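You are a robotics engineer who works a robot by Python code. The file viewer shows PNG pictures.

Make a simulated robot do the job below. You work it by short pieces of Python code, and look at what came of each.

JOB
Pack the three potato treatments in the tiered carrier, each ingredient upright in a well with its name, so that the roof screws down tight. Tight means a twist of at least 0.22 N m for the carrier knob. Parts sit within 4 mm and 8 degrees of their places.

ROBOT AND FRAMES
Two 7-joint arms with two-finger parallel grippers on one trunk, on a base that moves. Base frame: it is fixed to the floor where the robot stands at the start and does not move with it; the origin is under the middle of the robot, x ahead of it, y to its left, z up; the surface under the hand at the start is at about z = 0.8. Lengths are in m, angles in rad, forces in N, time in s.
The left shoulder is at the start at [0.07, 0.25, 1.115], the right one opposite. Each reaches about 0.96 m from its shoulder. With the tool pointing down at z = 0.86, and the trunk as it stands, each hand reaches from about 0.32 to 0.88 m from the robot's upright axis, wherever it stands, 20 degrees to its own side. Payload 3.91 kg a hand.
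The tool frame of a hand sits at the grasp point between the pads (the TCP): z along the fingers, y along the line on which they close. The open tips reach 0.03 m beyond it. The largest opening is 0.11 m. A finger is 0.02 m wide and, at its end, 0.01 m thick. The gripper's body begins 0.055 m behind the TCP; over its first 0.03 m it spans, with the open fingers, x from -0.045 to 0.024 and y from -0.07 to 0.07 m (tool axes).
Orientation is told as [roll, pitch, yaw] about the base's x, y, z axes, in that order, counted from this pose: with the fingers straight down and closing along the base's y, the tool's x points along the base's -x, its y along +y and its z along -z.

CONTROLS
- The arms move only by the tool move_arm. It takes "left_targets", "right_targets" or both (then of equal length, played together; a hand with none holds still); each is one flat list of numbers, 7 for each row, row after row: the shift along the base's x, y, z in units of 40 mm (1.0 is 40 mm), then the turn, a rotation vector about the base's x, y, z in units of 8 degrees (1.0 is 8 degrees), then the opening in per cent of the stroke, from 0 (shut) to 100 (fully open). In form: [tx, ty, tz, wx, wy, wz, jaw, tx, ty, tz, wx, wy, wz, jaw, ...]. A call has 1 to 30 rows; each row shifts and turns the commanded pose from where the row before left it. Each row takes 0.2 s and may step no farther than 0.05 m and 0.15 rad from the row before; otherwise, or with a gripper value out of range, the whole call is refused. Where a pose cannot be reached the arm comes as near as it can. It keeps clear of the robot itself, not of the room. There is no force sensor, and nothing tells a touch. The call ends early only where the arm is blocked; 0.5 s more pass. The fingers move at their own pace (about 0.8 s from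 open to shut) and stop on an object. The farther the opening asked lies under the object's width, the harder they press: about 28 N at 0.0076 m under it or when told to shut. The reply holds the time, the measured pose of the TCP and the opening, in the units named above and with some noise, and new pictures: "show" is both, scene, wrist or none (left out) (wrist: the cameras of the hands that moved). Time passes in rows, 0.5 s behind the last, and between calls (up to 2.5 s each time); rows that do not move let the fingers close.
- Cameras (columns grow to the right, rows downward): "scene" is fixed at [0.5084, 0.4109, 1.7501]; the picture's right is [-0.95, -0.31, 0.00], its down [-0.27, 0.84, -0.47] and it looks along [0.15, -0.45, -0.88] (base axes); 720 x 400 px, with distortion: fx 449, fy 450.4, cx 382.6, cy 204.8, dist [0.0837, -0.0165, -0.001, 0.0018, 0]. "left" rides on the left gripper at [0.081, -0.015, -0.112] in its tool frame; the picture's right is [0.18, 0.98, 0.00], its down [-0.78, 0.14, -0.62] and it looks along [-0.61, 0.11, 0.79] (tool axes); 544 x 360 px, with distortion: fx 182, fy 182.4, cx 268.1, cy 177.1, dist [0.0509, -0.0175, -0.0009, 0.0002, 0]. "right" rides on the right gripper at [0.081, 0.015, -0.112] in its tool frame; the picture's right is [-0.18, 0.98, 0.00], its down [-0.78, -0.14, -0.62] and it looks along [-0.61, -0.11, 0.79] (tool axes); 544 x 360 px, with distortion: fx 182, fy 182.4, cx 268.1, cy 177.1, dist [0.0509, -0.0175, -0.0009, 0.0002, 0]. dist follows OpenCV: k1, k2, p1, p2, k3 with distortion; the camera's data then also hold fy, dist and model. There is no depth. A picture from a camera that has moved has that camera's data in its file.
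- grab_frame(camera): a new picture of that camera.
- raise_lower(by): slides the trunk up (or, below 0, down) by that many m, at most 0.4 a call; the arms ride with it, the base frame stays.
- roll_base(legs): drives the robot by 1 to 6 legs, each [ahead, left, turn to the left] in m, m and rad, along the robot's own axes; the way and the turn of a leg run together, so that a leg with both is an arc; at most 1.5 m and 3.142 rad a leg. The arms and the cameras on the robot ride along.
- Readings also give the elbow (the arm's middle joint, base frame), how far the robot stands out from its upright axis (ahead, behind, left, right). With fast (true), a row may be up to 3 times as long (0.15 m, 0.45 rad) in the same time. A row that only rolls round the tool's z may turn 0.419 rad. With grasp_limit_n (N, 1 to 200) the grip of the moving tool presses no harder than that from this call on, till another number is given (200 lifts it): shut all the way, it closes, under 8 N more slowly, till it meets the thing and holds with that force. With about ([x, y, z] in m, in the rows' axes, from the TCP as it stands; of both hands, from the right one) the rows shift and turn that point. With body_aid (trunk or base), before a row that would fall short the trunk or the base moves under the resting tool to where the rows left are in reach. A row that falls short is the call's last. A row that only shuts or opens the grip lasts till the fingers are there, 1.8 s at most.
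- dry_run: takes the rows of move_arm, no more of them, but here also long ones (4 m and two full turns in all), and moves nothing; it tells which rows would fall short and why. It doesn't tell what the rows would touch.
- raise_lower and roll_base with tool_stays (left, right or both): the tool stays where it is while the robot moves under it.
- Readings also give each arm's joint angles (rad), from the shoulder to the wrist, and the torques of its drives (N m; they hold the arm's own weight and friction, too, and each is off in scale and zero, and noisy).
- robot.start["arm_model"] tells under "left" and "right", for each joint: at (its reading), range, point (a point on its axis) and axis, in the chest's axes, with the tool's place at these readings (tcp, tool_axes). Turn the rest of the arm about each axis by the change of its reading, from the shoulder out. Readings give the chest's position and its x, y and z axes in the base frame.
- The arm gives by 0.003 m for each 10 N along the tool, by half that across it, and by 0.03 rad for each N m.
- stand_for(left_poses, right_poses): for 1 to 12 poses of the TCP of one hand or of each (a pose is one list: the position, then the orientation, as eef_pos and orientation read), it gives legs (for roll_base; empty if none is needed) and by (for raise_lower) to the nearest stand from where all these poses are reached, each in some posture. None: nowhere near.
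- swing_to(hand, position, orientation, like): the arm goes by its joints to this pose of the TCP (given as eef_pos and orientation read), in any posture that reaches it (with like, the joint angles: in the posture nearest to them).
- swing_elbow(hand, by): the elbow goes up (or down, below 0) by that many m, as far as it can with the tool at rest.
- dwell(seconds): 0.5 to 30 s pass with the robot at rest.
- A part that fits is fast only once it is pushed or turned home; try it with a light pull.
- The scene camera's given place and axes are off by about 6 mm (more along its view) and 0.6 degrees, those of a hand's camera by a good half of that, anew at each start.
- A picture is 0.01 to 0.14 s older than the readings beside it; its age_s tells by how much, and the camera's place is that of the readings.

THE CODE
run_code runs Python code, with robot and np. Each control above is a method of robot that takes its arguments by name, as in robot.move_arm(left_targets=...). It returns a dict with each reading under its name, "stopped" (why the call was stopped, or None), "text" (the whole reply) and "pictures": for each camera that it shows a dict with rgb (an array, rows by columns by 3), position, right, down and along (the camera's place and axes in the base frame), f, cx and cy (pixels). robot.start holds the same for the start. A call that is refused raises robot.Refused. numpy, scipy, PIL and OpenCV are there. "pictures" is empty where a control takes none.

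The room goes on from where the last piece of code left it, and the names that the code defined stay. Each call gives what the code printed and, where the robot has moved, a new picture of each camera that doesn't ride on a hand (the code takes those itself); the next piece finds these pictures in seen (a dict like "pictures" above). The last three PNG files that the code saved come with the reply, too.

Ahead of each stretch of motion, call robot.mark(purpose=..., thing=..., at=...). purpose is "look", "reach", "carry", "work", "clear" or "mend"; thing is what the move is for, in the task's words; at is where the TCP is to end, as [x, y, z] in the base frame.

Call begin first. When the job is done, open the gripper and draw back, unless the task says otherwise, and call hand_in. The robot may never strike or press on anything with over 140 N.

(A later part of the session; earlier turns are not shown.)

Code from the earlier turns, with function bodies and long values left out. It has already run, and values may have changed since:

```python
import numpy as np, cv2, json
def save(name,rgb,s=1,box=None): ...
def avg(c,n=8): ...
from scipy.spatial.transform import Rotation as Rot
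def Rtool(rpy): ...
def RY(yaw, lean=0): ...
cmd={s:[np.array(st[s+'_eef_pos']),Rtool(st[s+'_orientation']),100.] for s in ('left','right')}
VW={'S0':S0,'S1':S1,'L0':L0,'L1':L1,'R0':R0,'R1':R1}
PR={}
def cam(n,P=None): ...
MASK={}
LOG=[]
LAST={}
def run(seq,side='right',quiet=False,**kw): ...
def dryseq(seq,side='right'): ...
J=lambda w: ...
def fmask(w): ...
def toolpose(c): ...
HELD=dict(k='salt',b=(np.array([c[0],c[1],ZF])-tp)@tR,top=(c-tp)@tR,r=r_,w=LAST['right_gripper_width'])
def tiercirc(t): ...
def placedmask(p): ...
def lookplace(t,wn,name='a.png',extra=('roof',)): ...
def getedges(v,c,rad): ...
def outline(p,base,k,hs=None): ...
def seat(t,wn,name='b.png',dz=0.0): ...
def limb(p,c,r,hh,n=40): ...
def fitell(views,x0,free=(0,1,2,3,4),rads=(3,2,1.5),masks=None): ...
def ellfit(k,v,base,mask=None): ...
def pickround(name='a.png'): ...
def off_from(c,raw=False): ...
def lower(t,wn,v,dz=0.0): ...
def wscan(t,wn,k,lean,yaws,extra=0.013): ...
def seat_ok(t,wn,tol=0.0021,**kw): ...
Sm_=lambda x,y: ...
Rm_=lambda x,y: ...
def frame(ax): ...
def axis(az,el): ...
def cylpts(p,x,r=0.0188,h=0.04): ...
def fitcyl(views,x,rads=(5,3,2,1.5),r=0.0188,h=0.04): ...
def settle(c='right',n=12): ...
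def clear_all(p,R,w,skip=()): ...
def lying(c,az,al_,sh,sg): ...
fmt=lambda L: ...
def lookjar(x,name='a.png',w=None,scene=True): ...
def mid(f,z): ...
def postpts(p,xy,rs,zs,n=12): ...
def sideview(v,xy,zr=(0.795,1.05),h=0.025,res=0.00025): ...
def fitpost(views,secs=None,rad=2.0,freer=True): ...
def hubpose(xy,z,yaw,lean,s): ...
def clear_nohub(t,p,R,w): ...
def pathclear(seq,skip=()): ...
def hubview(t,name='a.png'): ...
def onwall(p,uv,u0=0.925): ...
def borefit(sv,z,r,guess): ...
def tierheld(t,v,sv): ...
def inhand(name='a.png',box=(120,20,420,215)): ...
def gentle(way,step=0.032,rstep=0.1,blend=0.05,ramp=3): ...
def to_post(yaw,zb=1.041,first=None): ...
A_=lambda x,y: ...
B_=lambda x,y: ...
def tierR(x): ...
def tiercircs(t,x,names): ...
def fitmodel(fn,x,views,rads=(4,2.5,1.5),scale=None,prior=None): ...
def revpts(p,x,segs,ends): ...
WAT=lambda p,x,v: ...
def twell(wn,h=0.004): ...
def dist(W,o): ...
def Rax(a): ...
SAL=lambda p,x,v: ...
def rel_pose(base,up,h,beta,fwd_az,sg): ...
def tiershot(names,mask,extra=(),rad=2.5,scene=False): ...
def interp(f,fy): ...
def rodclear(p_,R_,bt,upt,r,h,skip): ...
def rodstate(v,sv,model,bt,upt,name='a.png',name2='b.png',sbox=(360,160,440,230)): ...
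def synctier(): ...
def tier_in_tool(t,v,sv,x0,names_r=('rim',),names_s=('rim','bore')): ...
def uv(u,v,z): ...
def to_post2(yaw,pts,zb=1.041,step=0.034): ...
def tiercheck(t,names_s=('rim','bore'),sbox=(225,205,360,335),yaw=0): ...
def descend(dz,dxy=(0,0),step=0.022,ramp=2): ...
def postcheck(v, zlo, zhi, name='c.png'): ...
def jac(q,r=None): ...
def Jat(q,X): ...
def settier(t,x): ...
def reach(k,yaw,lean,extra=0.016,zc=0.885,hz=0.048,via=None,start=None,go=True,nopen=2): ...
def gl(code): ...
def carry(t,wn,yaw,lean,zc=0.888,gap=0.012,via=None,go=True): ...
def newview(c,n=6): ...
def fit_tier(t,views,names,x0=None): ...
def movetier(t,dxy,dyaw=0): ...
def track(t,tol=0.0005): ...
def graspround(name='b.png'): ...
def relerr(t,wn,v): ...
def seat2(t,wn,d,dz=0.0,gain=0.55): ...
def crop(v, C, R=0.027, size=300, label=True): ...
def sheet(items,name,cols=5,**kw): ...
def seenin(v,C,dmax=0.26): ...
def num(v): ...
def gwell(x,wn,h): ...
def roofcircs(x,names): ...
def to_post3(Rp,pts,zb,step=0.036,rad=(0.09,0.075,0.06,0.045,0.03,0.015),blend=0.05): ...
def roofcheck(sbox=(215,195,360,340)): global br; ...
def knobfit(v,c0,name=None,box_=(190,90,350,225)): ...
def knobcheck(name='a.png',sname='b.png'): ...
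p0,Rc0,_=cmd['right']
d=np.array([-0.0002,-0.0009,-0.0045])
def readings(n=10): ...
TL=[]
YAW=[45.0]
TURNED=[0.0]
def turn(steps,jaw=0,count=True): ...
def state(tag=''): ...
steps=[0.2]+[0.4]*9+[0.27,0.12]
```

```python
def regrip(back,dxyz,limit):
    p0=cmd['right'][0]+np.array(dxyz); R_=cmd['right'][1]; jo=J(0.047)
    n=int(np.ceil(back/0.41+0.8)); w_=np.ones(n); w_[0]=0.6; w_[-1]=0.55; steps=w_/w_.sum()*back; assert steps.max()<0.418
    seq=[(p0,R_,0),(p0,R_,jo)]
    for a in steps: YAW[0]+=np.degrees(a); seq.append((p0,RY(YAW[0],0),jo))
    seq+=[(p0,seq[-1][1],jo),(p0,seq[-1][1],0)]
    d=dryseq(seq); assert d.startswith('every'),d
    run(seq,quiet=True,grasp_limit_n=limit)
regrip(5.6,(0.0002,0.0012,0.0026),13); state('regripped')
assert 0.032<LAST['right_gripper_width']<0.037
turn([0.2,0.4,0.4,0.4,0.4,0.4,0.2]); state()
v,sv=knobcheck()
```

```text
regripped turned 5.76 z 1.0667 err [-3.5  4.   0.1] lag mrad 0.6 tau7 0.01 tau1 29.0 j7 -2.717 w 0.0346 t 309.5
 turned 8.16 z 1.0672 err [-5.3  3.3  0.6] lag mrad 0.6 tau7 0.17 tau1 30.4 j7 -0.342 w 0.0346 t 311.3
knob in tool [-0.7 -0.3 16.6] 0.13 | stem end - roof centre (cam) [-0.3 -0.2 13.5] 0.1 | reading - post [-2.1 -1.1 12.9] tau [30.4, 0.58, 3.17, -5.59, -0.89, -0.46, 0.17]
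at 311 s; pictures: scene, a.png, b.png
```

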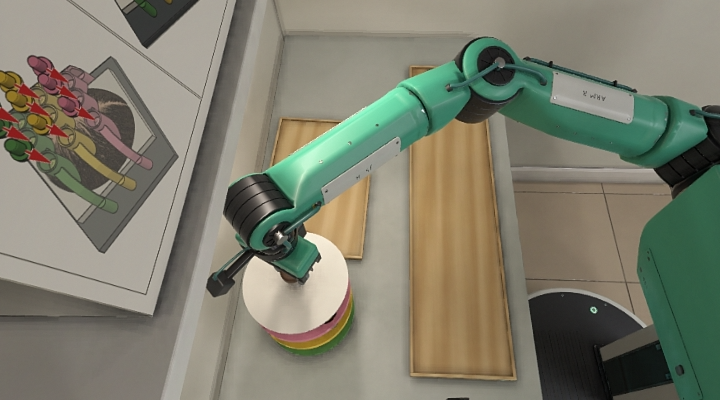

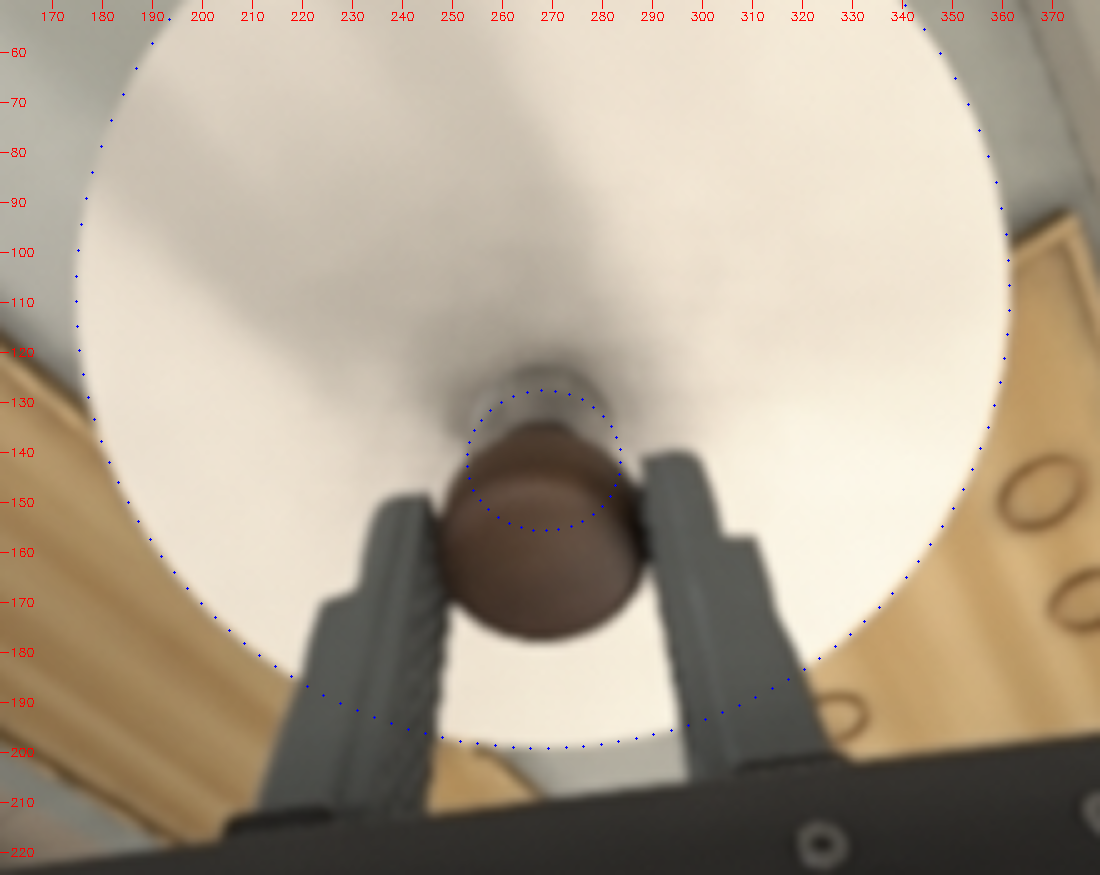

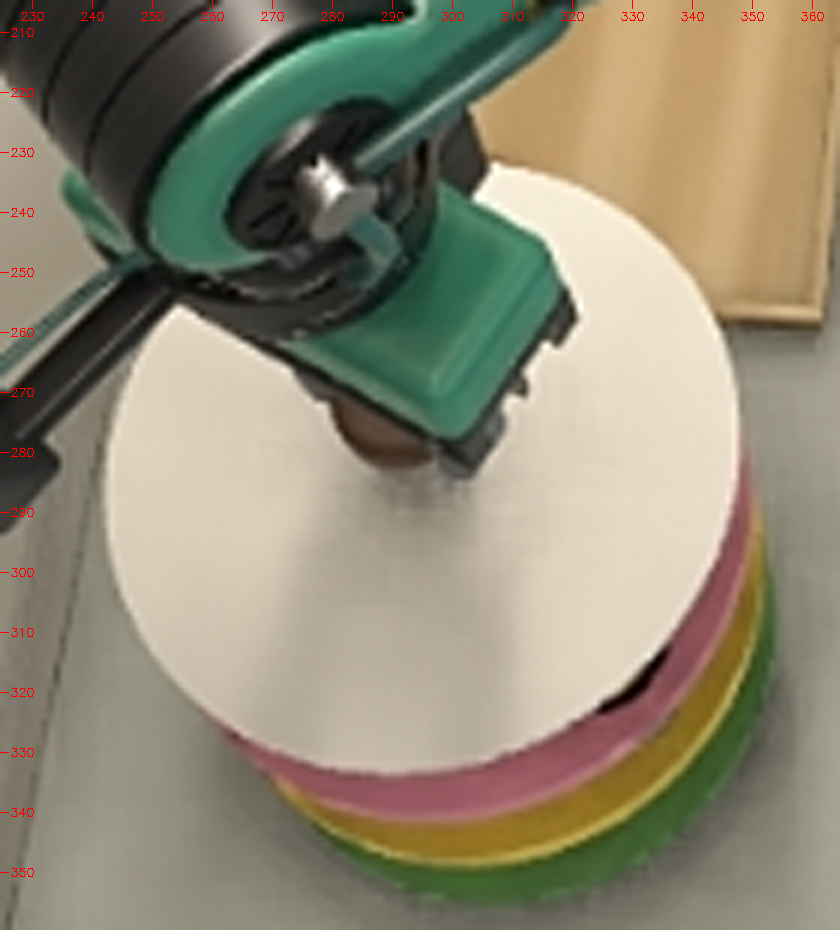

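```python
turn([0.22,0.4,0.4,0.38,0.2]); state()
if LOG[-1][7][6]<0.3:
    turn([0.22,0.4,0.4,0.36,0.18]); state()
v,sv=knobcheck()
```

```text
turned 9.76 z 1.0667 err [-4.8  4.5  0.1] lag mrad -4.6 tau7 0.23 tau1 30.9 j7 1.241 w 0.0346 t 312.7
 turned 11.32 z 1.0665 err [-4.2  5.7 -0.1] lag mrad 1.4 tau7 0.12 tau1 29.8 j7 2.749 w 0.0346 t 314.0
knob in tool [-0.8 -0.2 16.6] 0.15 | stem end - roof centre (cam) [-0.   1.3 13. ] 0.1 | reading - post [-0.3  2.5 12.2] tau [29.84, 1.6, 2.27, -6.03, -0.46, 0.87, 0.12]
at 314 s; pictures: scene, a.png, b.png
```

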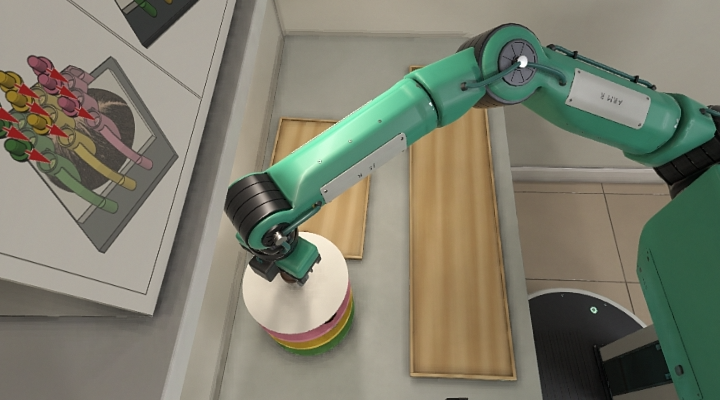

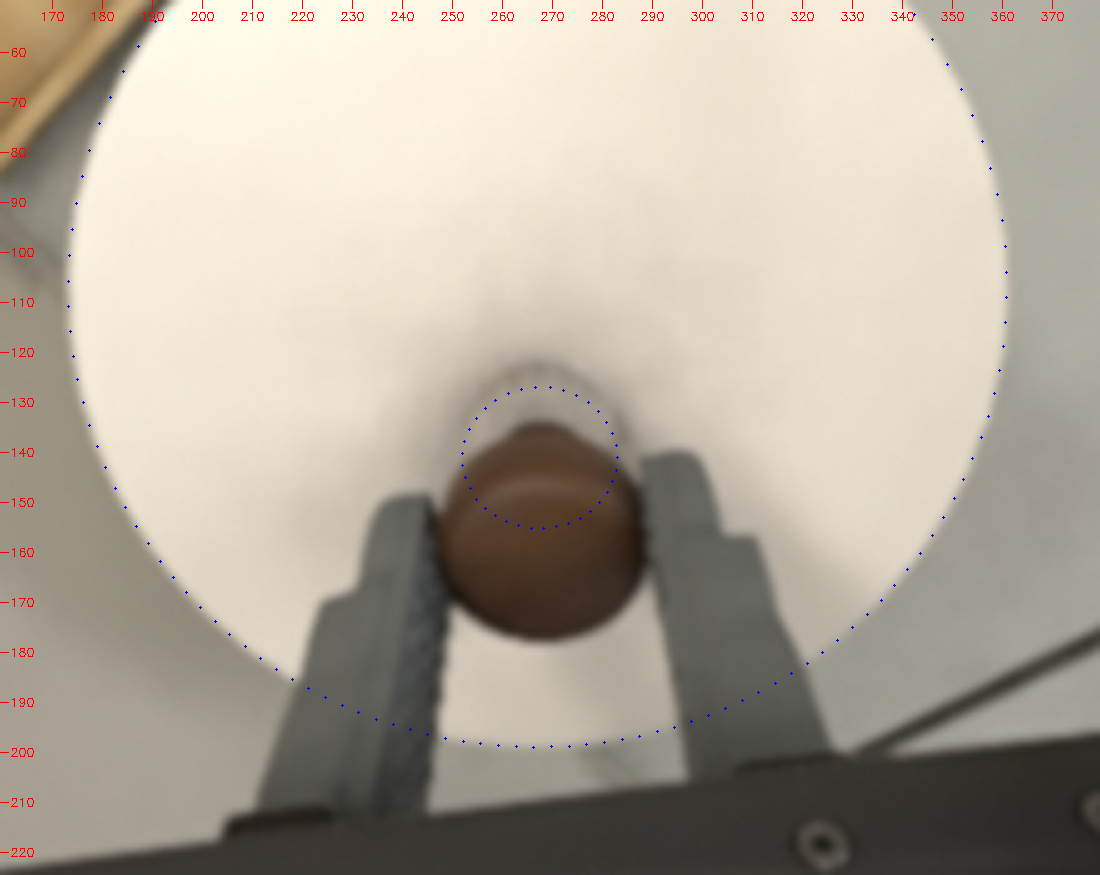

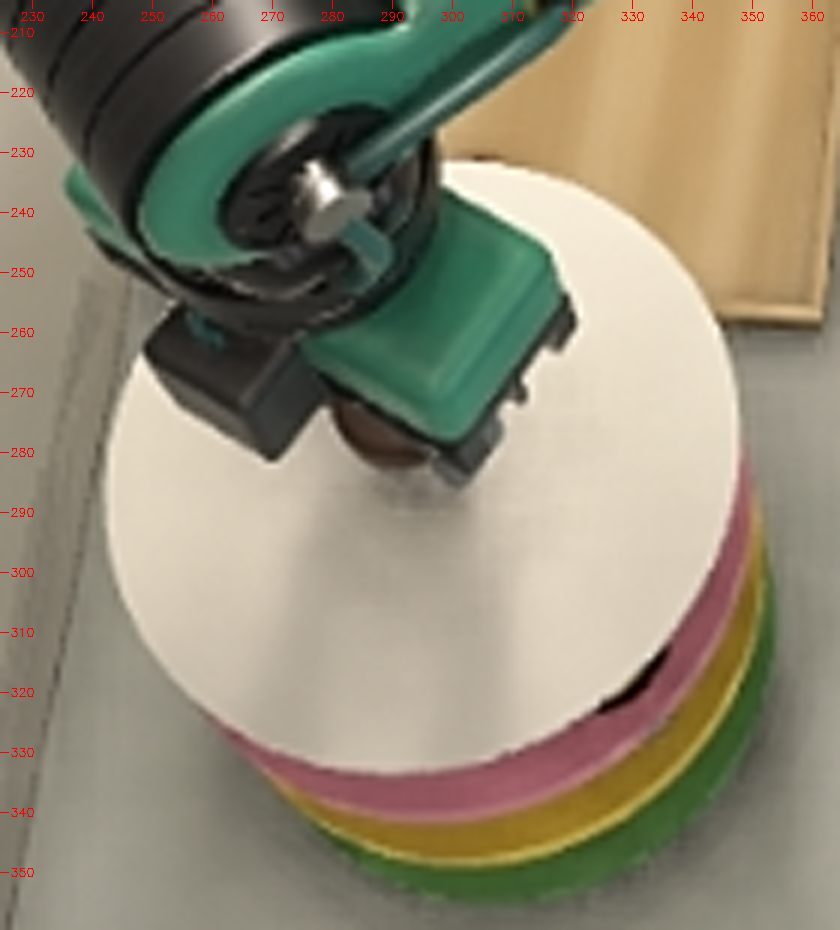

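```python
regrip(5.55,(0.0005,-0.0003,-0.0011),13); state('regripped')
assert 0.032<LAST['right_gripper_width']<0.037
for i in range(4):
    turn([0.24,0.41,0.41,0.24]); state()
    if LOG[-1][7][6]>0.3: break
v,sv=knobcheck()
```

```text
regripped turned 11.32 z 1.0666 err [-3.9  4.2  1.1] lag mrad 2.6 tau7 0.15 tau1 29.2 j7 -2.704 w 0.0345 t 319.3
 turned 12.62 z 1.0663 err [-3.8  4.6  0.8] lag mrad 7.6 tau7 0.28 tau1 28.9 j7 -1.424 w 0.0345 t 320.5
 turned 13.92 z 1.0663 err [-5.   4.9  0.8] lag mrad 6.6 tau7 0.12 tau1 30.2 j7 -0.138 w 0.0345 t 321.6
 turned 15.22 z 1.0660 err [-5.   4.9  0.5] lag mrad -0.6 tau7 0.18 tau1 29.6 j7 1.152 w 0.0345 t 322.7
 turned 16.52 z 1.0658 err [-5.   4.8  0.3] lag mrad -2.6 tau7 0.07 tau1 31.0 j7 2.414 w 0.0345 t 323.9
knob in tool [-1.3 -0.3 16.6] 0.16 | stem end - roof centre (cam) [-0.1  0.4 12.5] 0.09 | reading - post [-0.9  1.1 11.5] tau [31.0, 0.5, 3.09, -6.01, -0.57, -0.13, 0.07]
at 324 s; pictures: scene, a.png, b.png
```

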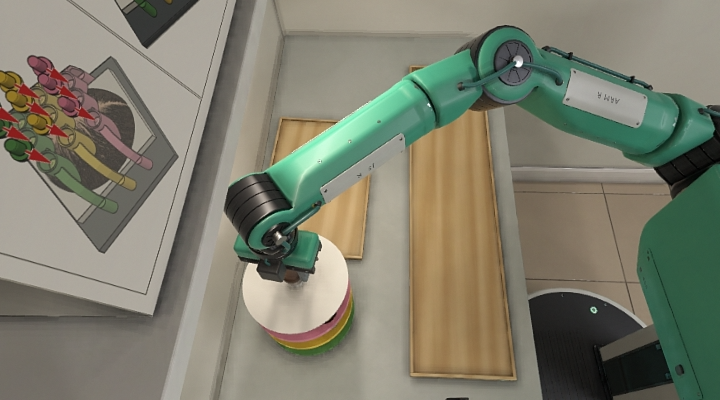

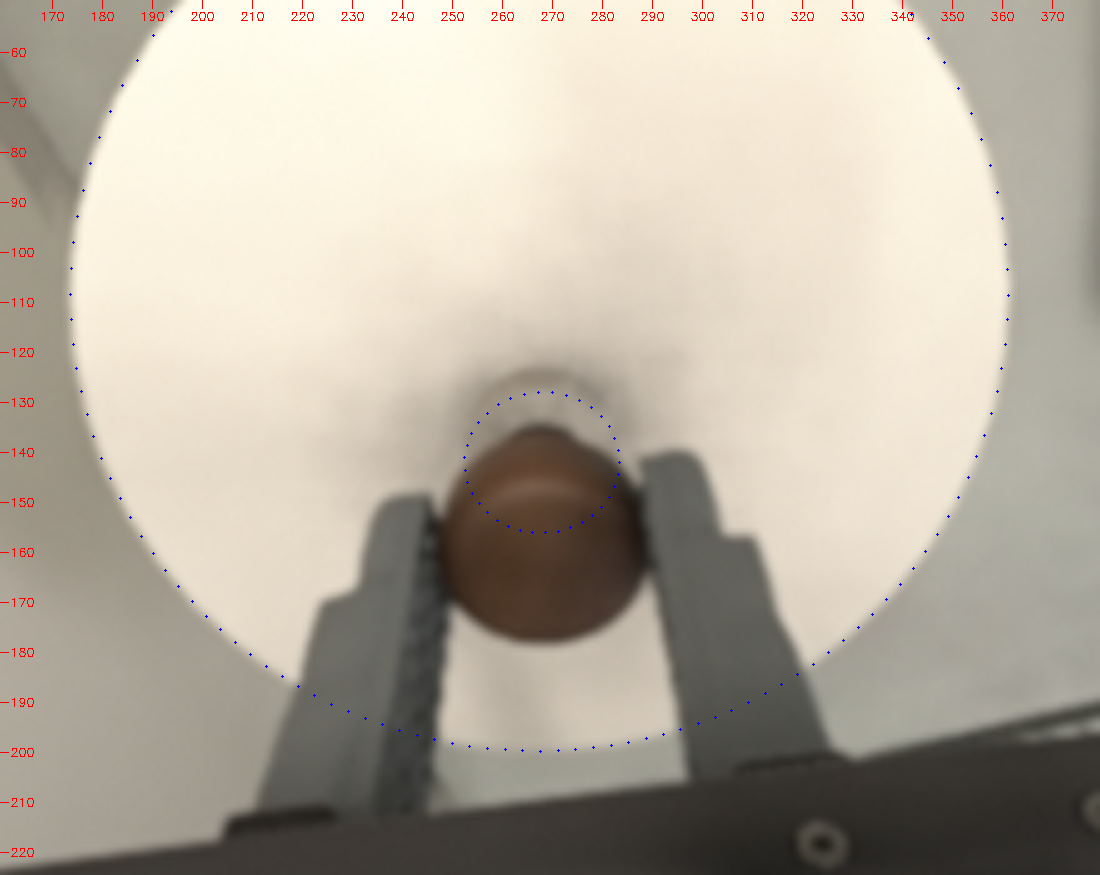

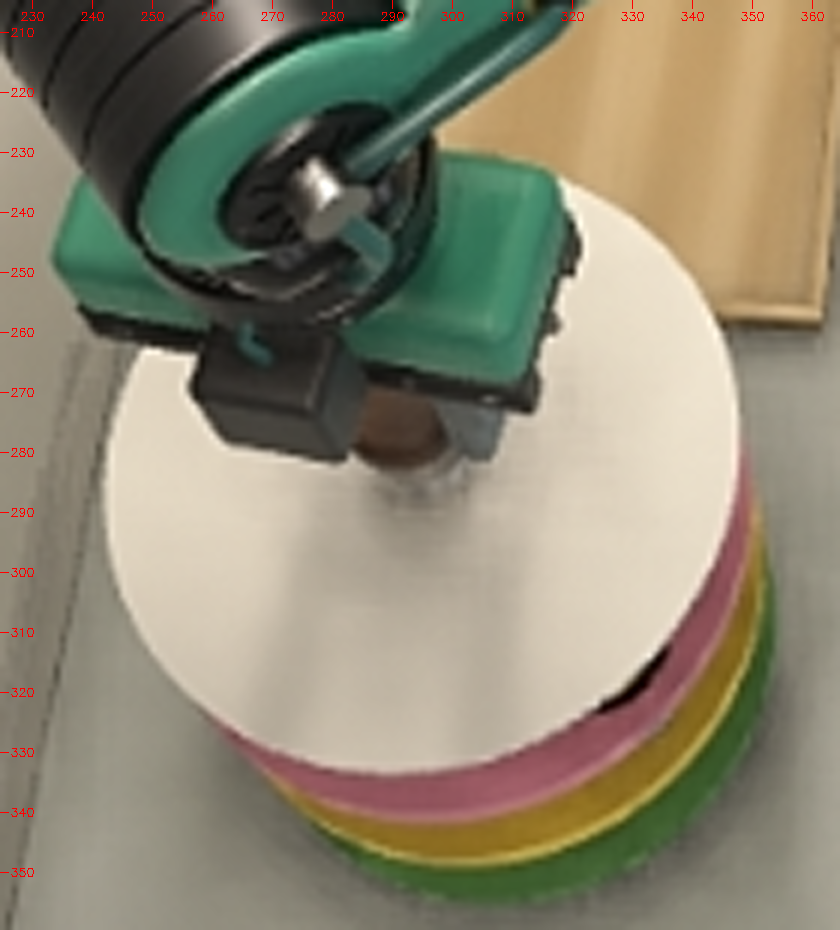

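```python
regrip(5.2,(0.0006,-0.0004,-0.0010),13); state('regripped')
assert 0.032<LAST['right_gripper_width']<0.037
for i in range(4):
    turn([0.24,0.41,0.41,0.24]); state()
    if LOG[-1][7][6]>0.31: break
v,sv=knobcheck()
```

```text
regripped turned 16.52 z 1.0651 err [-5.9  4.2  0.6] lag mrad 1.6 tau7 0.22 tau1 28.9 j7 -2.704 w 0.0349 t 328.7
 turned 17.82 z 1.0649 err [-5.9  4.4  0.4] lag mrad 7.6 tau7 0.13 tau1 29.1 j7 -1.415 w 0.0343 t 329.9
 turned 19.12 z 1.0646 err [-5.5  4.6  0.1] lag mrad 5.6 tau7 0.04 tau1 29.5 j7 -0.141 w 0.0343 t 331.1
 turned 20.42 z 1.0653 err [-4.7  3.6  0.8] lag mrad 3.4 tau7 0.30 tau1 31.3 j7 1.143 w 0.0343 t 332.3
 turned 21.72 z 1.0652 err [-4.3  3.5  0.7] lag mrad 3.4 tau7 0.13 tau1 29.9 j7 2.396 w 0.0343 t 333.5
knob in tool [-1.8 -0.2 16.6] 0.11 | stem end - roof centre (cam) [-0.   0.2 11.2] 0.1 | reading - post [ 0.2 -0.6 10.9] tau [29.92, 1.1, 2.41, -8.3, -1.29, -0.75, 0.13]
at 333 s; pictures: scene, a.png, b.png
```

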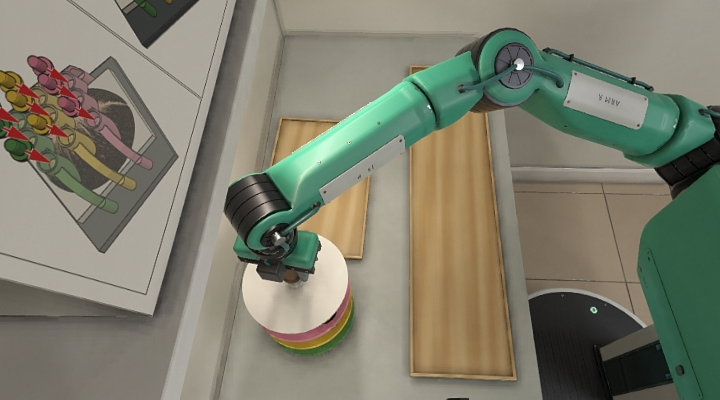

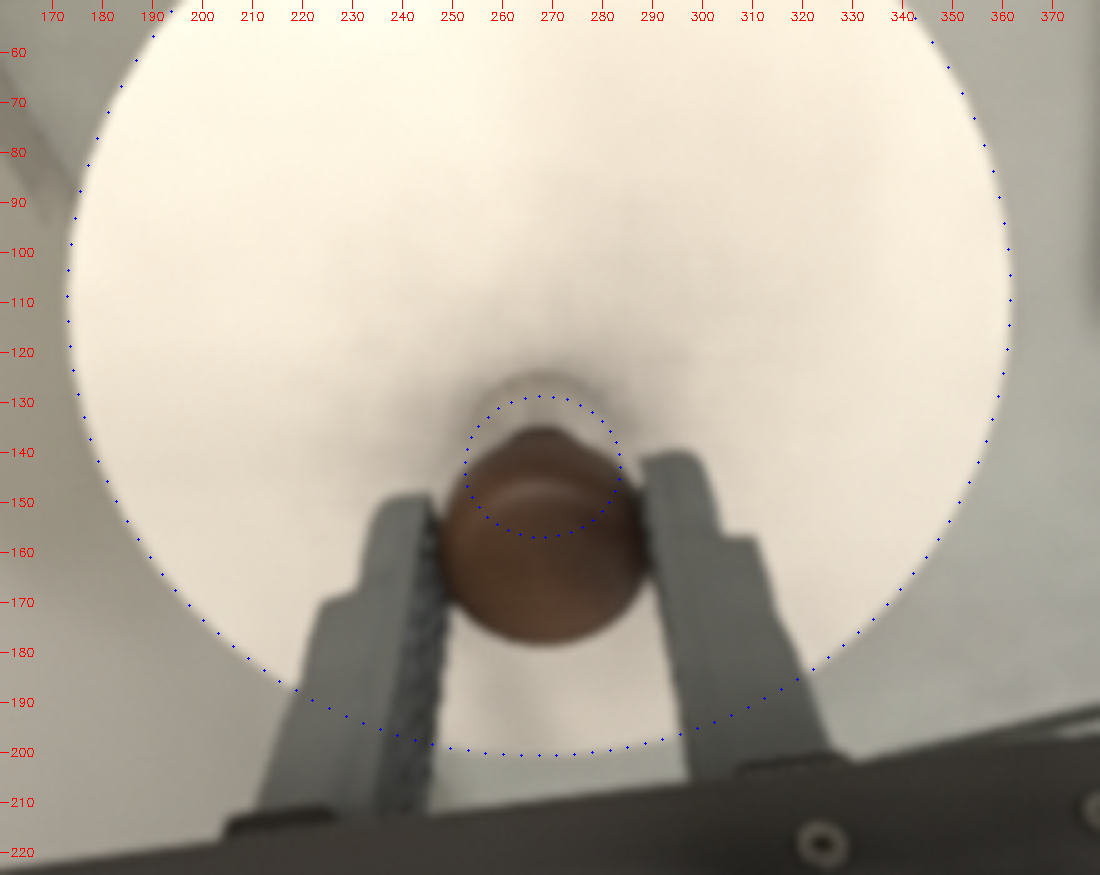

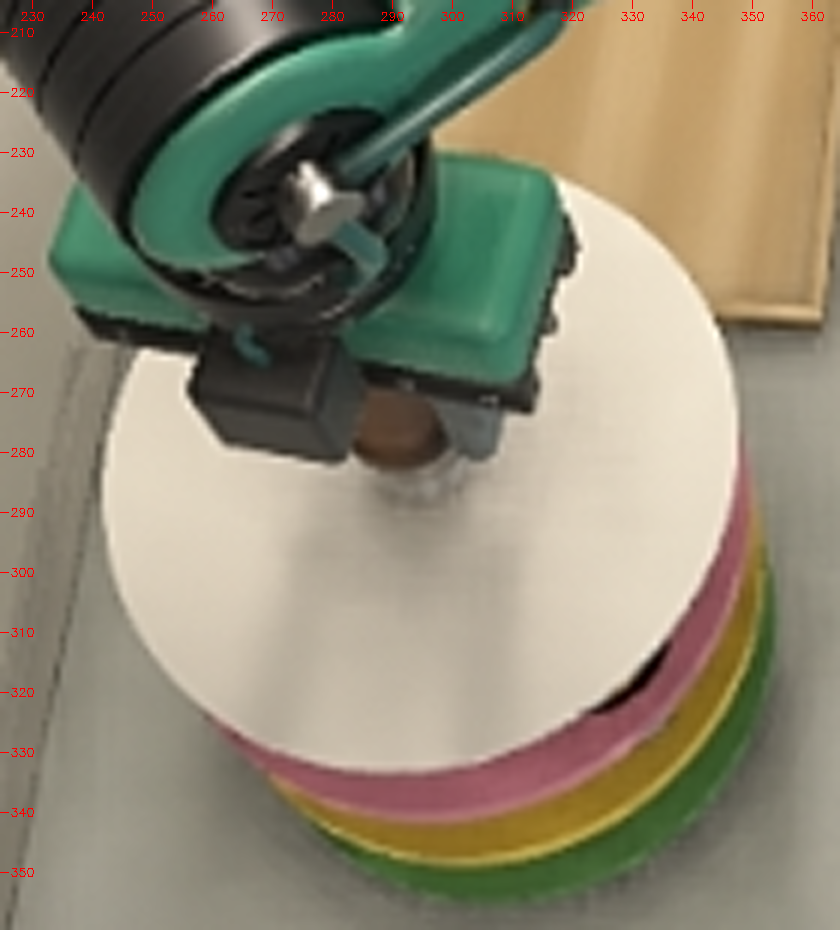

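```python
for L in LOG[-24:]: print(np.round(L[1],4),np.round((L[3]-L[1])*1000,1),L[6],L[7])
KV=[k for k in sorted([k for k in VW if k[0]=='R'],key=num)][-10:]; print(KV)
def knobmodel(p,x,v_):
    o=np.array(p['position']); az=np.arctan2(x[1]-o[1],x[0]-o[0]); a=az+np.linspace(-1.25,1.25,30); b=az+np.pi+np.linspace(-0.5,0.5,10)
    X=np.vstack([np.c_[x[0]+.0173*np.cos(a),x[1]+.0173*np.sin(a),0*a+x[2]+0.031],np.c_[x[0]+.0095*np.cos(b),x[1]+.0095*np.sin(b),0*b+x[2]]]); ab=np.r_[a,b]
    return X,np.c_[-np.sin(ab),np.cos(ab),0*ab]
for v_ in KV[2:]:
    p=cam(v_); tp,tR=toolpose(p); m0=MASK[v_].copy()
    x0=np.r_[PR['post'],1.0048,0,0]
    xr,e2=fitmodel(lambda p,x,v_:roofcircs(x,['rim']),x0,[v_],rads=(3,2,1.5),prior=(x0,np.array([.003,.003,.002,.004,.004])))
    MASK[v_]=fmask(0.036); c0=tp+tR@HELD['b']
    xk,e=fitmodel(knobmodel,c0,[v_],rads=(2.5,1.5,1.2),prior=(c0,np.array([.005,.005,.005])),scale=[.001]*3)
    c1=np.r_[xr[:2],c0[2]]; xk2,e3=fitmodel(knobmodel,c1,[v_],rads=(2.5,1.5,1.2),prior=(c1,np.array([.00002,.00002,.005])),scale=[.001]*3)
    MASK[v_]=m0
    print(v_,'yaw',round(np.degrees(np.arctan2(-tR[1,0],-tR[0,0]))),'free',np.round((xk-xr[:3])*1000,2),e,'coaxial',round((xk2[2]-xr[2])*1000,2),e3,'roof tilt',np.round(np.degrees(xr[3:]),2))
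```

```text
[0.7283 0.2139 1.0342] [-1.8  3.3 -0. ] [1.829, 0.206, -1.787, 0.956, -1.272, 1.58, -2.327] [29.62, -2.78, 5.22, -4.06, -0.07, -0.03, 0.06]
[0.7283 0.2139 1.0342] [-1.4  3.2  0.2] [1.827, 0.204, -1.787, 0.953, -1.272, 1.581, -2.33] [29.01, -2.54, 4.94, -2.74, 0.03, -0.07, 0.22]
[ 0.4438 -0.1718  0.8875] [-3.7  3.6  1.3] [1.798, 1.449, -1.967, 2.466, -1.688, 1.442, -2.435] [8.03, -6.66, 4.38, 0.59, -0.04, -0.11, 0.23]
[ 0.4452 -0.1716  0.8522] [-3.7  3.6  1. ] [1.74, 1.438, -2.002, 2.449, -1.761, 1.384, -2.429] [8.43, -6.53, 4.31, 1.8, 0.04, 0.0, 0.2]
[0.7296 0.2141 1.0855] [-4.5  3.5  0.2] [1.873, 0.178, -1.719, 0.88, -1.285, 1.684, -2.876] [29.14, -1.94, 4.32, -2.24, 0.04, -0.05, 0.16]
[0.731  0.2143 1.0725] [-3.8  4.2  2.1] [1.855, 0.18, -1.721, 0.883, -1.292, 1.67, -2.88] [28.76, -0.93, 4.48, -3.42, -0.54, 0.04, 0.17]
[0.731  0.2139 1.0685] [-3.2  5.3  1.1] [1.85, 0.183, -1.723, 0.888, -1.293, 1.663, -2.876] [28.99, 0.24, 3.61, -2.98, -0.57, 0.03, 0.18]
[0.7308 0.213  1.064 ] [-3.2  6.   5.6] [1.848, 0.185, -1.721, 0.89, -1.295, 1.658, -2.876] [21.33, 0.51, 1.4, -1.97, -0.71, 0.6, 0.15]
[0.7308 0.213  1.064 ] [-3.8  5.2  5.2] [1.894, 0.178, -1.822, 0.897, -1.21, 1.616, -1.325] [24.02, -0.17, 1.8, -2.32, -0.53, 0.29, 0.17]
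[0.7308 0.213  1.064 ] [-3.3  5.7  4.5] [2.042, 0.11, -2.208, 0.904, -0.846, 1.452, 2.78] [24.65, -0.07, 0.54, -4.61, -0.46, 0.9, 0.23]
[0.731  0.2142 1.0666] [-3.5  4.   0.1] [1.845, 0.182, -1.71, 0.887, -1.306, 1.67, -2.717] [28.98, -0.82, 4.3, -3.65, -0.43, 0.15, 0.01]
[0.731  0.2142 1.0666] [-5.3  3.3  0.6] [1.909, 0.166, -1.873, 0.885, -1.162, 1.606, -0.342] [30.4, 0.58, 3.17, -5.59, -0.89, -0.46, 0.17]
[0.731  0.2142 1.0666] [-4.8  4.5  0.1] [1.958, 0.152, -2.0, 0.897, -1.044, 1.543, 1.241] [30.92, 1.74, 2.7, -6.61, -1.33, -0.03, 0.23]
[0.731  0.2142 1.0666] [-4.2  5.7 -0.1] [2.033, 0.117, -2.182, 0.906, -0.869, 1.463, 2.749] [29.84, 1.6, 2.27, -6.03, -0.46, 0.87, 0.12]
[0.7315 0.2139 1.0655] [-3.9  4.2  1.1] [1.847, 0.188, -1.712, 0.901, -1.302, 1.663, -2.704] [29.16, 0.46, 3.97, -3.1, -0.74, 0.33, 0.15]
[0.7315 0.2139 1.0655] [-3.8  4.6  0.8] [1.881, 0.178, -1.796, 0.892, -1.229, 1.628, -1.424] [28.92, 0.41, 3.05, -3.81, -0.9, -0.25, 0.28]
[0.7315 0.2139 1.0655] [-5.   4.9  0.8] [1.908, 0.168, -1.866, 0.887, -1.164, 1.604, -0.138] [30.18, -0.73, 3.39, -4.18, -0.81, -0.66, 0.12]
[0.7315 0.2139 1.0655] [-5.   4.9  0.5] [1.948, 0.157, -1.974, 0.897, -1.068, 1.552, 1.152] [29.58, -0.09, 3.56, -5.26, -0.73, 0.07, 0.18]
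[0.7315 0.2139 1.0655] [-5.   4.8  0.3] [2.011, 0.127, -2.128, 0.899, -0.922, 1.491, 2.414] [31.0, 0.5, 3.09, -6.01, -0.57, -0.13, 0.07]
[0.7321 0.2135 1.0645] [-5.9  4.2  0.6] [1.836, 0.19, -1.702, 0.899, -1.316, 1.665, -2.704] [28.9, 0.98, 4.63, -3.19, -1.07, -0.08, 0.22]
[0.7321 0.2135 1.0645] [-5.9  4.4  0.4] [1.868, 0.185, -1.778, 0.906, -1.25, 1.628, -1.415] [29.08, 1.16, 3.03, -4.43, -1.07, 0.53, 0.13]
[0.7321 0.2135 1.0645] [-5.5  4.6  0.1] [1.911, 0.162, -1.881, 0.88, -1.15, 1.602, -0.141] [29.53, 0.85, 2.63, -4.96, -1.09, -0.23, 0.04]
[0.7321 0.2135 1.0645] [-4.7  3.6  0.8] [1.951, 0.154, -1.99, 0.892, -1.051, 1.546, 1.143] [31.33, 0.64, 3.47, -6.21, -1.13, -0.17, 0.3]
[0.7321 0.2135 1.0645] [-4.3  3.5  0.7] [2.009, 0.12, -2.142, 0.885, -0.908, 1.492, 2.396] [29.92, 1.1, 2.41, -8.3, -1.29, -0.75, 0.13]
['R132', 'R134', 'R136', 'R138', 'R140', 'R142', 'R144', 'R146', 'R148', 'R150']
R136 yaw 45 free [-0.56  0.22 17.27] 0.08 coaxial 16.84 0.1 roof tilt [-0.15 -0.16]
R138 yaw 45 free [-0.69  0.04 17.45] 0.1 coaxial 16.75 0.12 roof tilt [-0.19 -0.2 ]
R140 yaw -45 free [-0.87  1.49 18.04] 0.1 coaxial 15.88 0.2 roof tilt [-0.1   0.04]
R142 yaw 75 free [-0.61 -0.37 16.81] 0.11 coaxial 16.04 0.19 roof tilt [-0.04 -0.01]
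R144 yaw -102 free [ 0.52  2.11 17.2 ] 0.1 coaxial 14.41 0.18 roof tilt [0.08 0.2 ]
R146 yaw 77 free [-0.53 -0.48 15.94] 0.1 coaxial 15.15 0.2 roof tilt [-0.1  -0.02]
R148 yaw 97 free [ 0.   -0.89 15.5 ] 0.1 coaxial 14.35 0.11 roof tilt [-0.1 -0.1]
R150 yaw 98 free [ 0.15 -0.78 14.34] 0.09 coaxial 13.25 0.14 roof tilt [-0.08 -0.2 ]
at 333 s; pictures: none, as the robot has not moved
```

```python
def knobheight(v_):
    p=cam(v_); tp,tR=toolpose(p); m0=MASK[v_].copy(); x0=np.r_[PR['post'],1.0048,0,0]
    xr,e2=fitmodel(lambda p,x,v_:roofcircs(x,['rim']),x0,[v_],rads=(3,2,1.5),prior=(x0,np.array([.003,.003,.002,.004,.004])))
    MASK[v_]=fmask(0.036); c0=tp+tR@HELD['b']
    xk,e=fitmodel(knobmodel,c0,[v_],rads=(2.5,1.5,1.2),prior=(c0,np.array([.005,.005,.005])),scale=[.001]*3)
    c1=np.r_[xr[:2],c0[2]]; xk2,e3=fitmodel(knobmodel,c1,[v_],rads=(2.5,1.5,1.2),prior=(c1,np.array([.00002,.00002,.005])),scale=[.001]*3)
    MASK[v_]=m0
    print(v_,'yaw',round(np.degrees(np.arctan2(-tR[1,0],-tR[0,0]))),'free',np.round((xk-xr[:3])*1000,2),e,'coaxial',round((xk2[2]-xr[2])*1000,2),e3,'roof tilt',np.round(np.degrees(xr[3:]),2))
regrip(5.2,(-0.0012,0.0013,-0.0006),15); state('regripped')
assert 0.032<LAST['right_gripper_width']<0.037
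for i in range(3):
    turn([0.25,0.41,0.41,0.41,0.25]); state(); print(LOG[-1][7])
    if LOG[-1][7][6]>0.36: break
v,sv=knobcheck(); knobheight(v)
```

```text
regripped turned 21.72 z 1.0648 err [-3.9  2.8  0.9] lag mrad -3.4 tau7 0.10 tau1 28.8 j7 -2.702 w 0.0345 t 338.3
 turned 23.45 z 1.0644 err [-3.9  2.5  0.5] lag mrad 1.6 tau7 0.16 tau1 32.0 j7 -0.990 w 0.0345 t 339.7
[32.04, 0.09, 5.37, -3.97, -0.56, -0.62, 0.16]
 turned 25.18 z 1.0644 err [-3.6  2.8  0.5] lag mrad 3.6 tau7 0.41 tau1 30.0 j7 0.714 w 0.0348 t 341.1
[30.03, -0.22, 4.18, -5.25, -0.68, -0.08, 0.41]
knob in tool [-2.1 -0.4 16.5] 0.11 | stem end - roof centre (cam) [ 0.4  0.7 10.2] 0.11 | reading - post [-0.6 -0.4 10.1] tau [30.03, -0.22, 4.18, -5.25, -0.68, -0.08, 0.41]
R152 yaw -163 free [ 1.63  0.98 14.18] 0.1 coaxial 11.71 0.41 roof tilt [0.23 0.2 ]
at 341 s; pictures: scene, a.png, b.png
```

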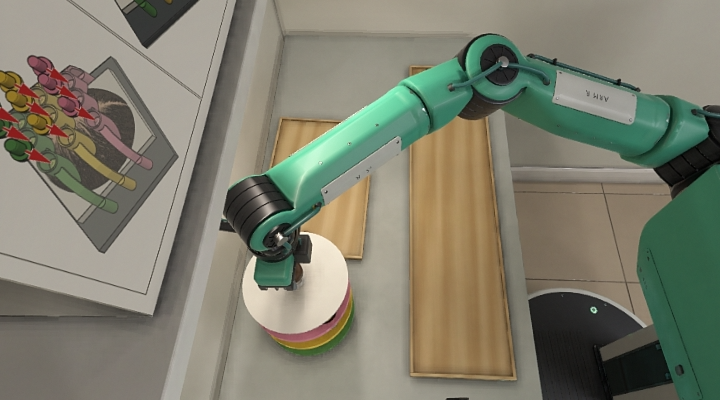

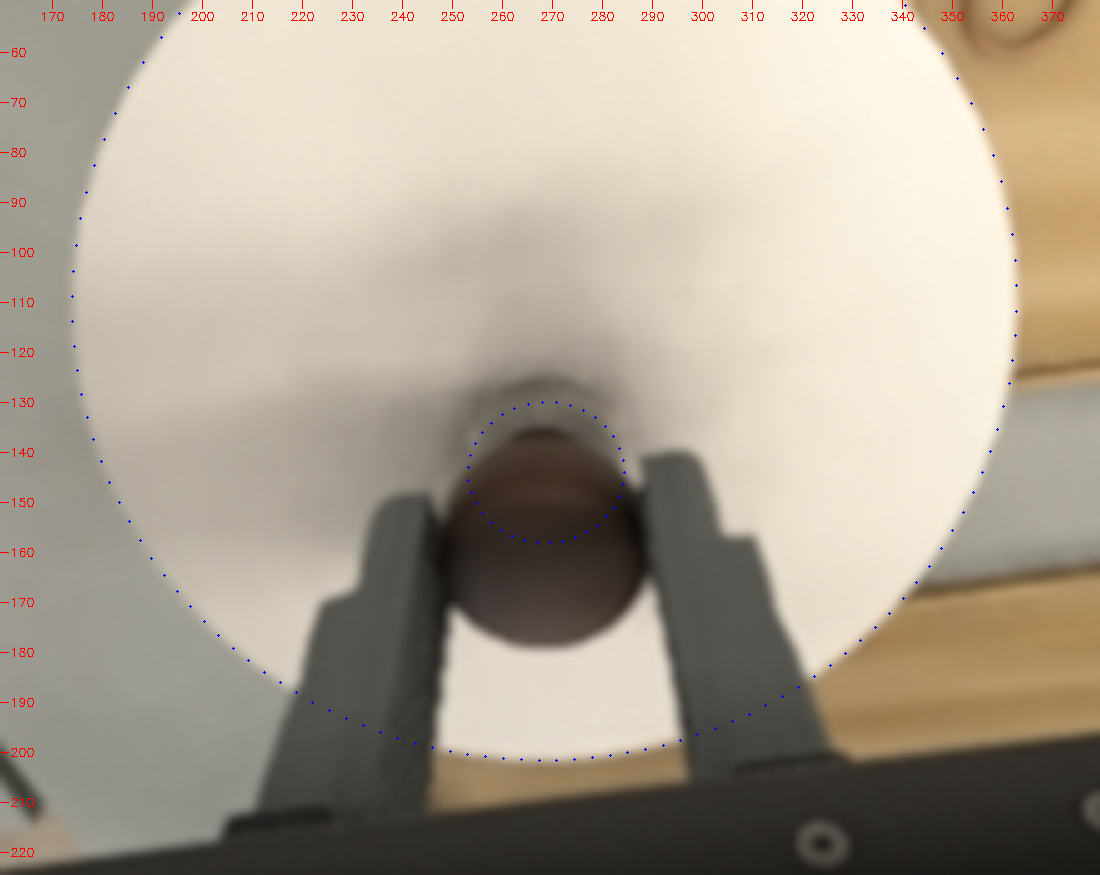

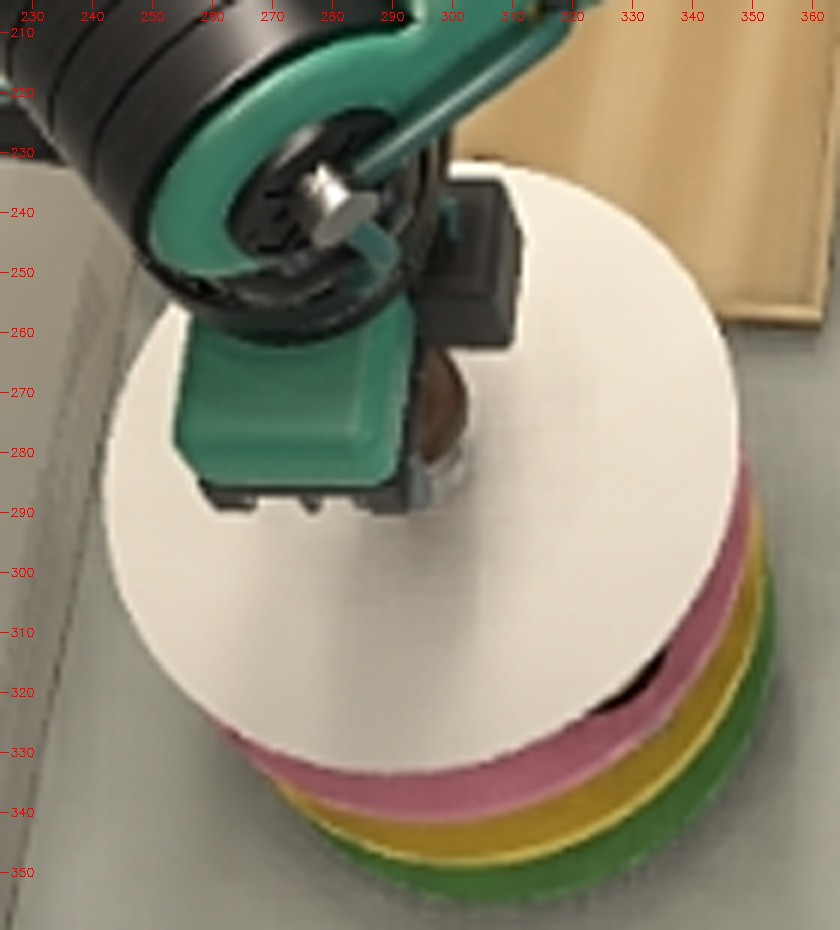

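```python
def hold(n=3):
    out=[]
    for i in range(n):
        r=robot.dwell(seconds=0.5); dr=Rot.from_matrix(Rtool(r['right_orientation'])@cmd['right'][1].T).as_rotvec()
        out.append((r['right_joint torques'][6],dr[2]*1000,r['right_joint angles'][6],r['left_joint torques'][6]))
    out=np.array(out); print(out.T, 'mean tau7 %.3f'%out[:,0].mean(), r['time']); return out
h1=hold(3)
idle=[t_[2] for t_ in TL if t_[4]>-2.5 and t_[0]<24]; print('idle',np.mean(idle),np.std(idle),len(idle))
```

```text
[[ 0.32    0.36    0.28  ]
 [-0.4052 -0.4052 -2.4052]
 [ 0.716   0.717   0.717 ]
 [ 0.     -0.02   -0.03  ]] mean tau7 0.320 342.6
idle 0.16642857142857143 0.07137497989563318 14
at 343 s; pictures: scene
```

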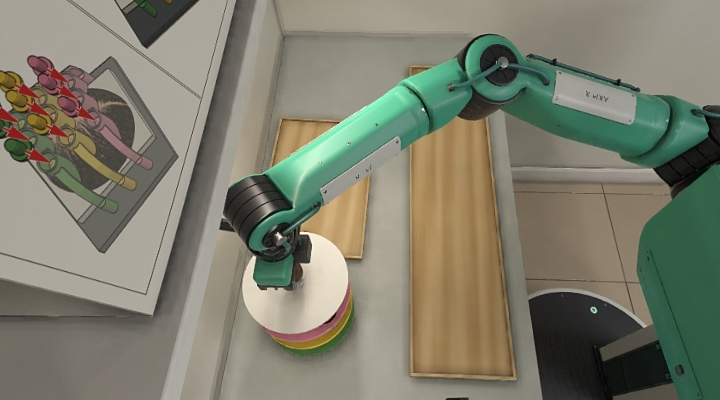

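```python
p0,Rc0,_=cmd['right']
run([(p0,Rc0,0)],quiet=True,grasp_limit_n=200); state('full grip')
ref=avg('scene',4)
for i in range(3):
    turn([0.08,0.06]); state()
    if LOG[-1][7][6]>0.52: break
v,sv=knobcheck(); knobheight(v)
```

```text
full grip turned 25.18 z 1.0645 err [-3.6  2.7  0.6] lag mrad -2.4 tau7 0.36 tau1 31.4 j7 0.723 w 0.0341 t 343.1
 turned 25.32 z 1.0644 err [-3.5  2.7  0.5] lag mrad 5.6 tau7 0.34 tau1 31.5 j7 0.850 w 0.0341 t 343.8
 turned 25.46 z 1.0644 err [-3.5  2.6  0.5] lag mrad 7.6 tau7 0.54 tau1 31.1 j7 0.984 w 0.0341 t 344.9
knob in tool [-2.1 -0.4 16.5] 0.11 | stem end - roof centre (cam) [ 0.4  0.7 10.2] 0.1 | reading - post [-0.6 -0.5 10.1] tau [31.06, -0.65, 5.29, -5.67, -0.45, -0.47, 0.54]
R154 yaw -179 free [ 1.38  0.54 13.9 ] 0.1 coaxial 12.05 0.3 roof tilt [ 0.07 -0.03]
at 345 s; pictures: scene, a.png, b.png
```

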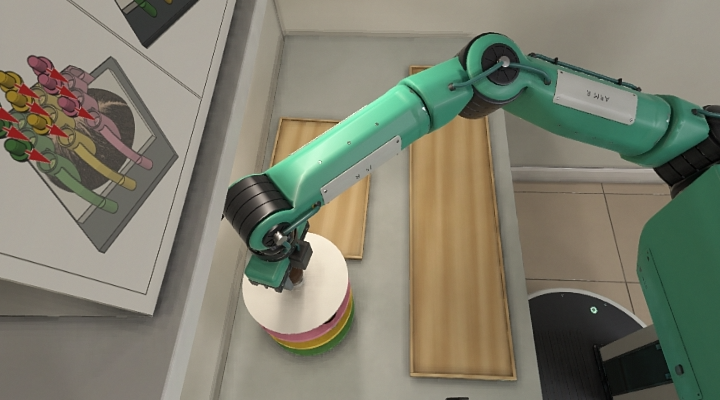

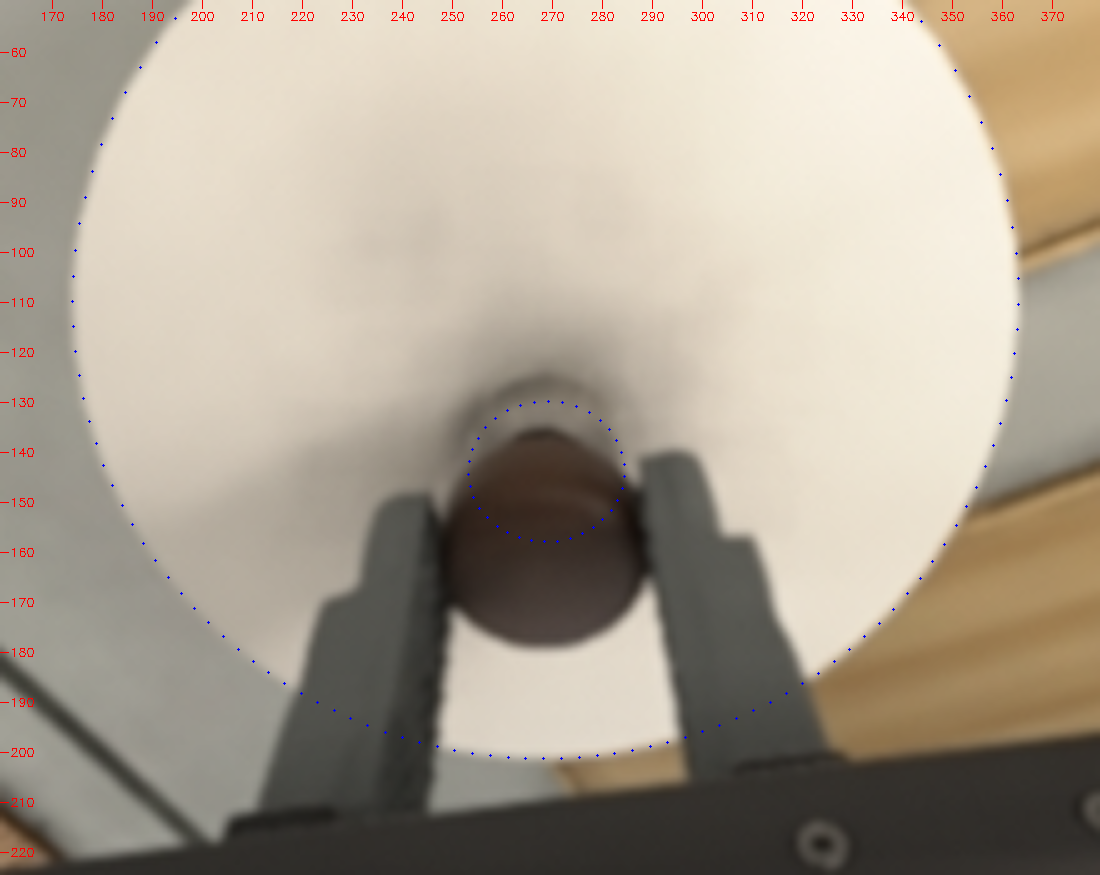

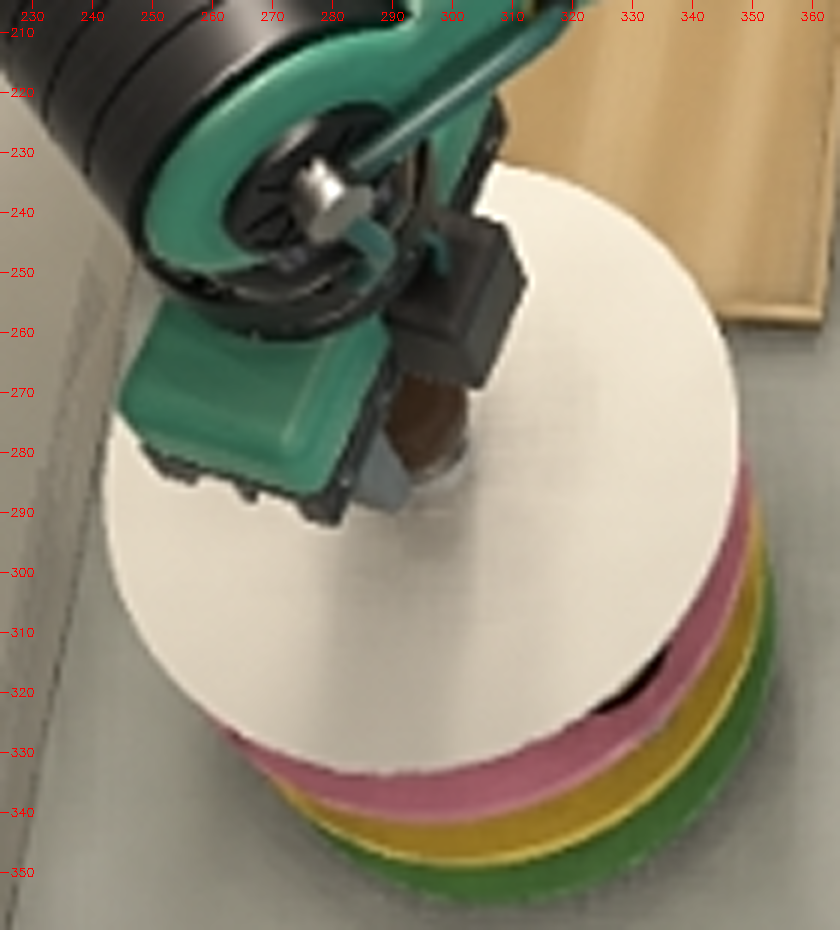

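```python
h2=hold(3)
```

```text
[[0.31   0.32   0.24  ]
 [5.5978 2.5938 2.5938]
 [0.988  0.988  0.988 ]
 [0.01   0.01   0.02  ]] mean tau7 0.290 346.4
at 346 s; pictures: scene
```

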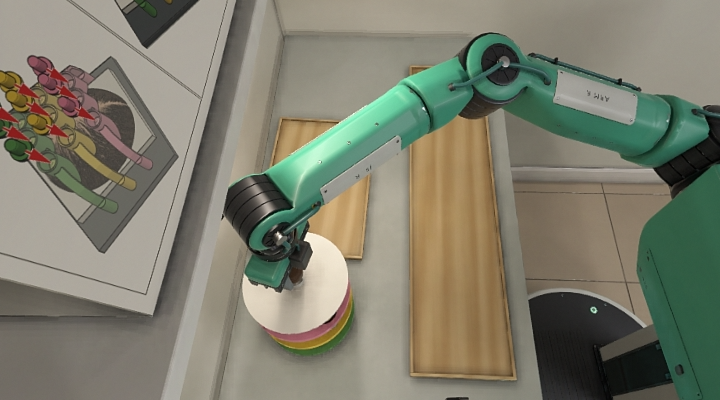

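```python
for i in range(4):
    turn([0.1,0.07]); state()
    if LOG[-1][7][6]>0.66: break
v,sv=knobcheck(); knobheight(v)
A=ref['rgb'].astype(int); B=VW[sv]['rgb'].astype(int); save('c.png',np.hstack([A[290:365,270:365],B[290:365,270:365]]).astype(np.uint8),7)
```

```text
turned 25.63 z 1.0645 err [-3.6  2.5  0.6] lag mrad 5.4 tau7 0.39 tau1 31.2 j7 1.157 w 0.0341 t 347.2
 turned 25.80 z 1.0644 err [-3.5  2.5  0.5] lag mrad 14.4 tau7 0.43 tau1 31.8 j7 1.314 w 0.0341 t 347.9
 turned 25.97 z 1.0644 err [-3.5  2.4  0.5] lag mrad 7.4 tau7 0.49 tau1 31.1 j7 1.487 w 0.0341 t 348.7
 turned 26.14 z 1.0638 err [-3.9  3.  -0.1] lag mrad 10.4 tau7 0.58 tau1 30.4 j7 1.649 w 0.0341 t 349.4
knob in tool [-2.5 -0.4 16.5] 0.11 | stem end - roof centre (cam) [ 0.6  0.1 10.3] 0.1 | reading - post [-0.8  0.   9.5] tau [30.43, -0.34, 2.95, -6.82, -0.54, -0.19, 0.58]
R156 yaw 143 free [ 1.   -0.11 13.74] 0.1 coaxial 12.63 0.25 roof tilt [ 0.05 -0.08]
at 349 s; pictures: scene, a.png, b.png, c.png
```

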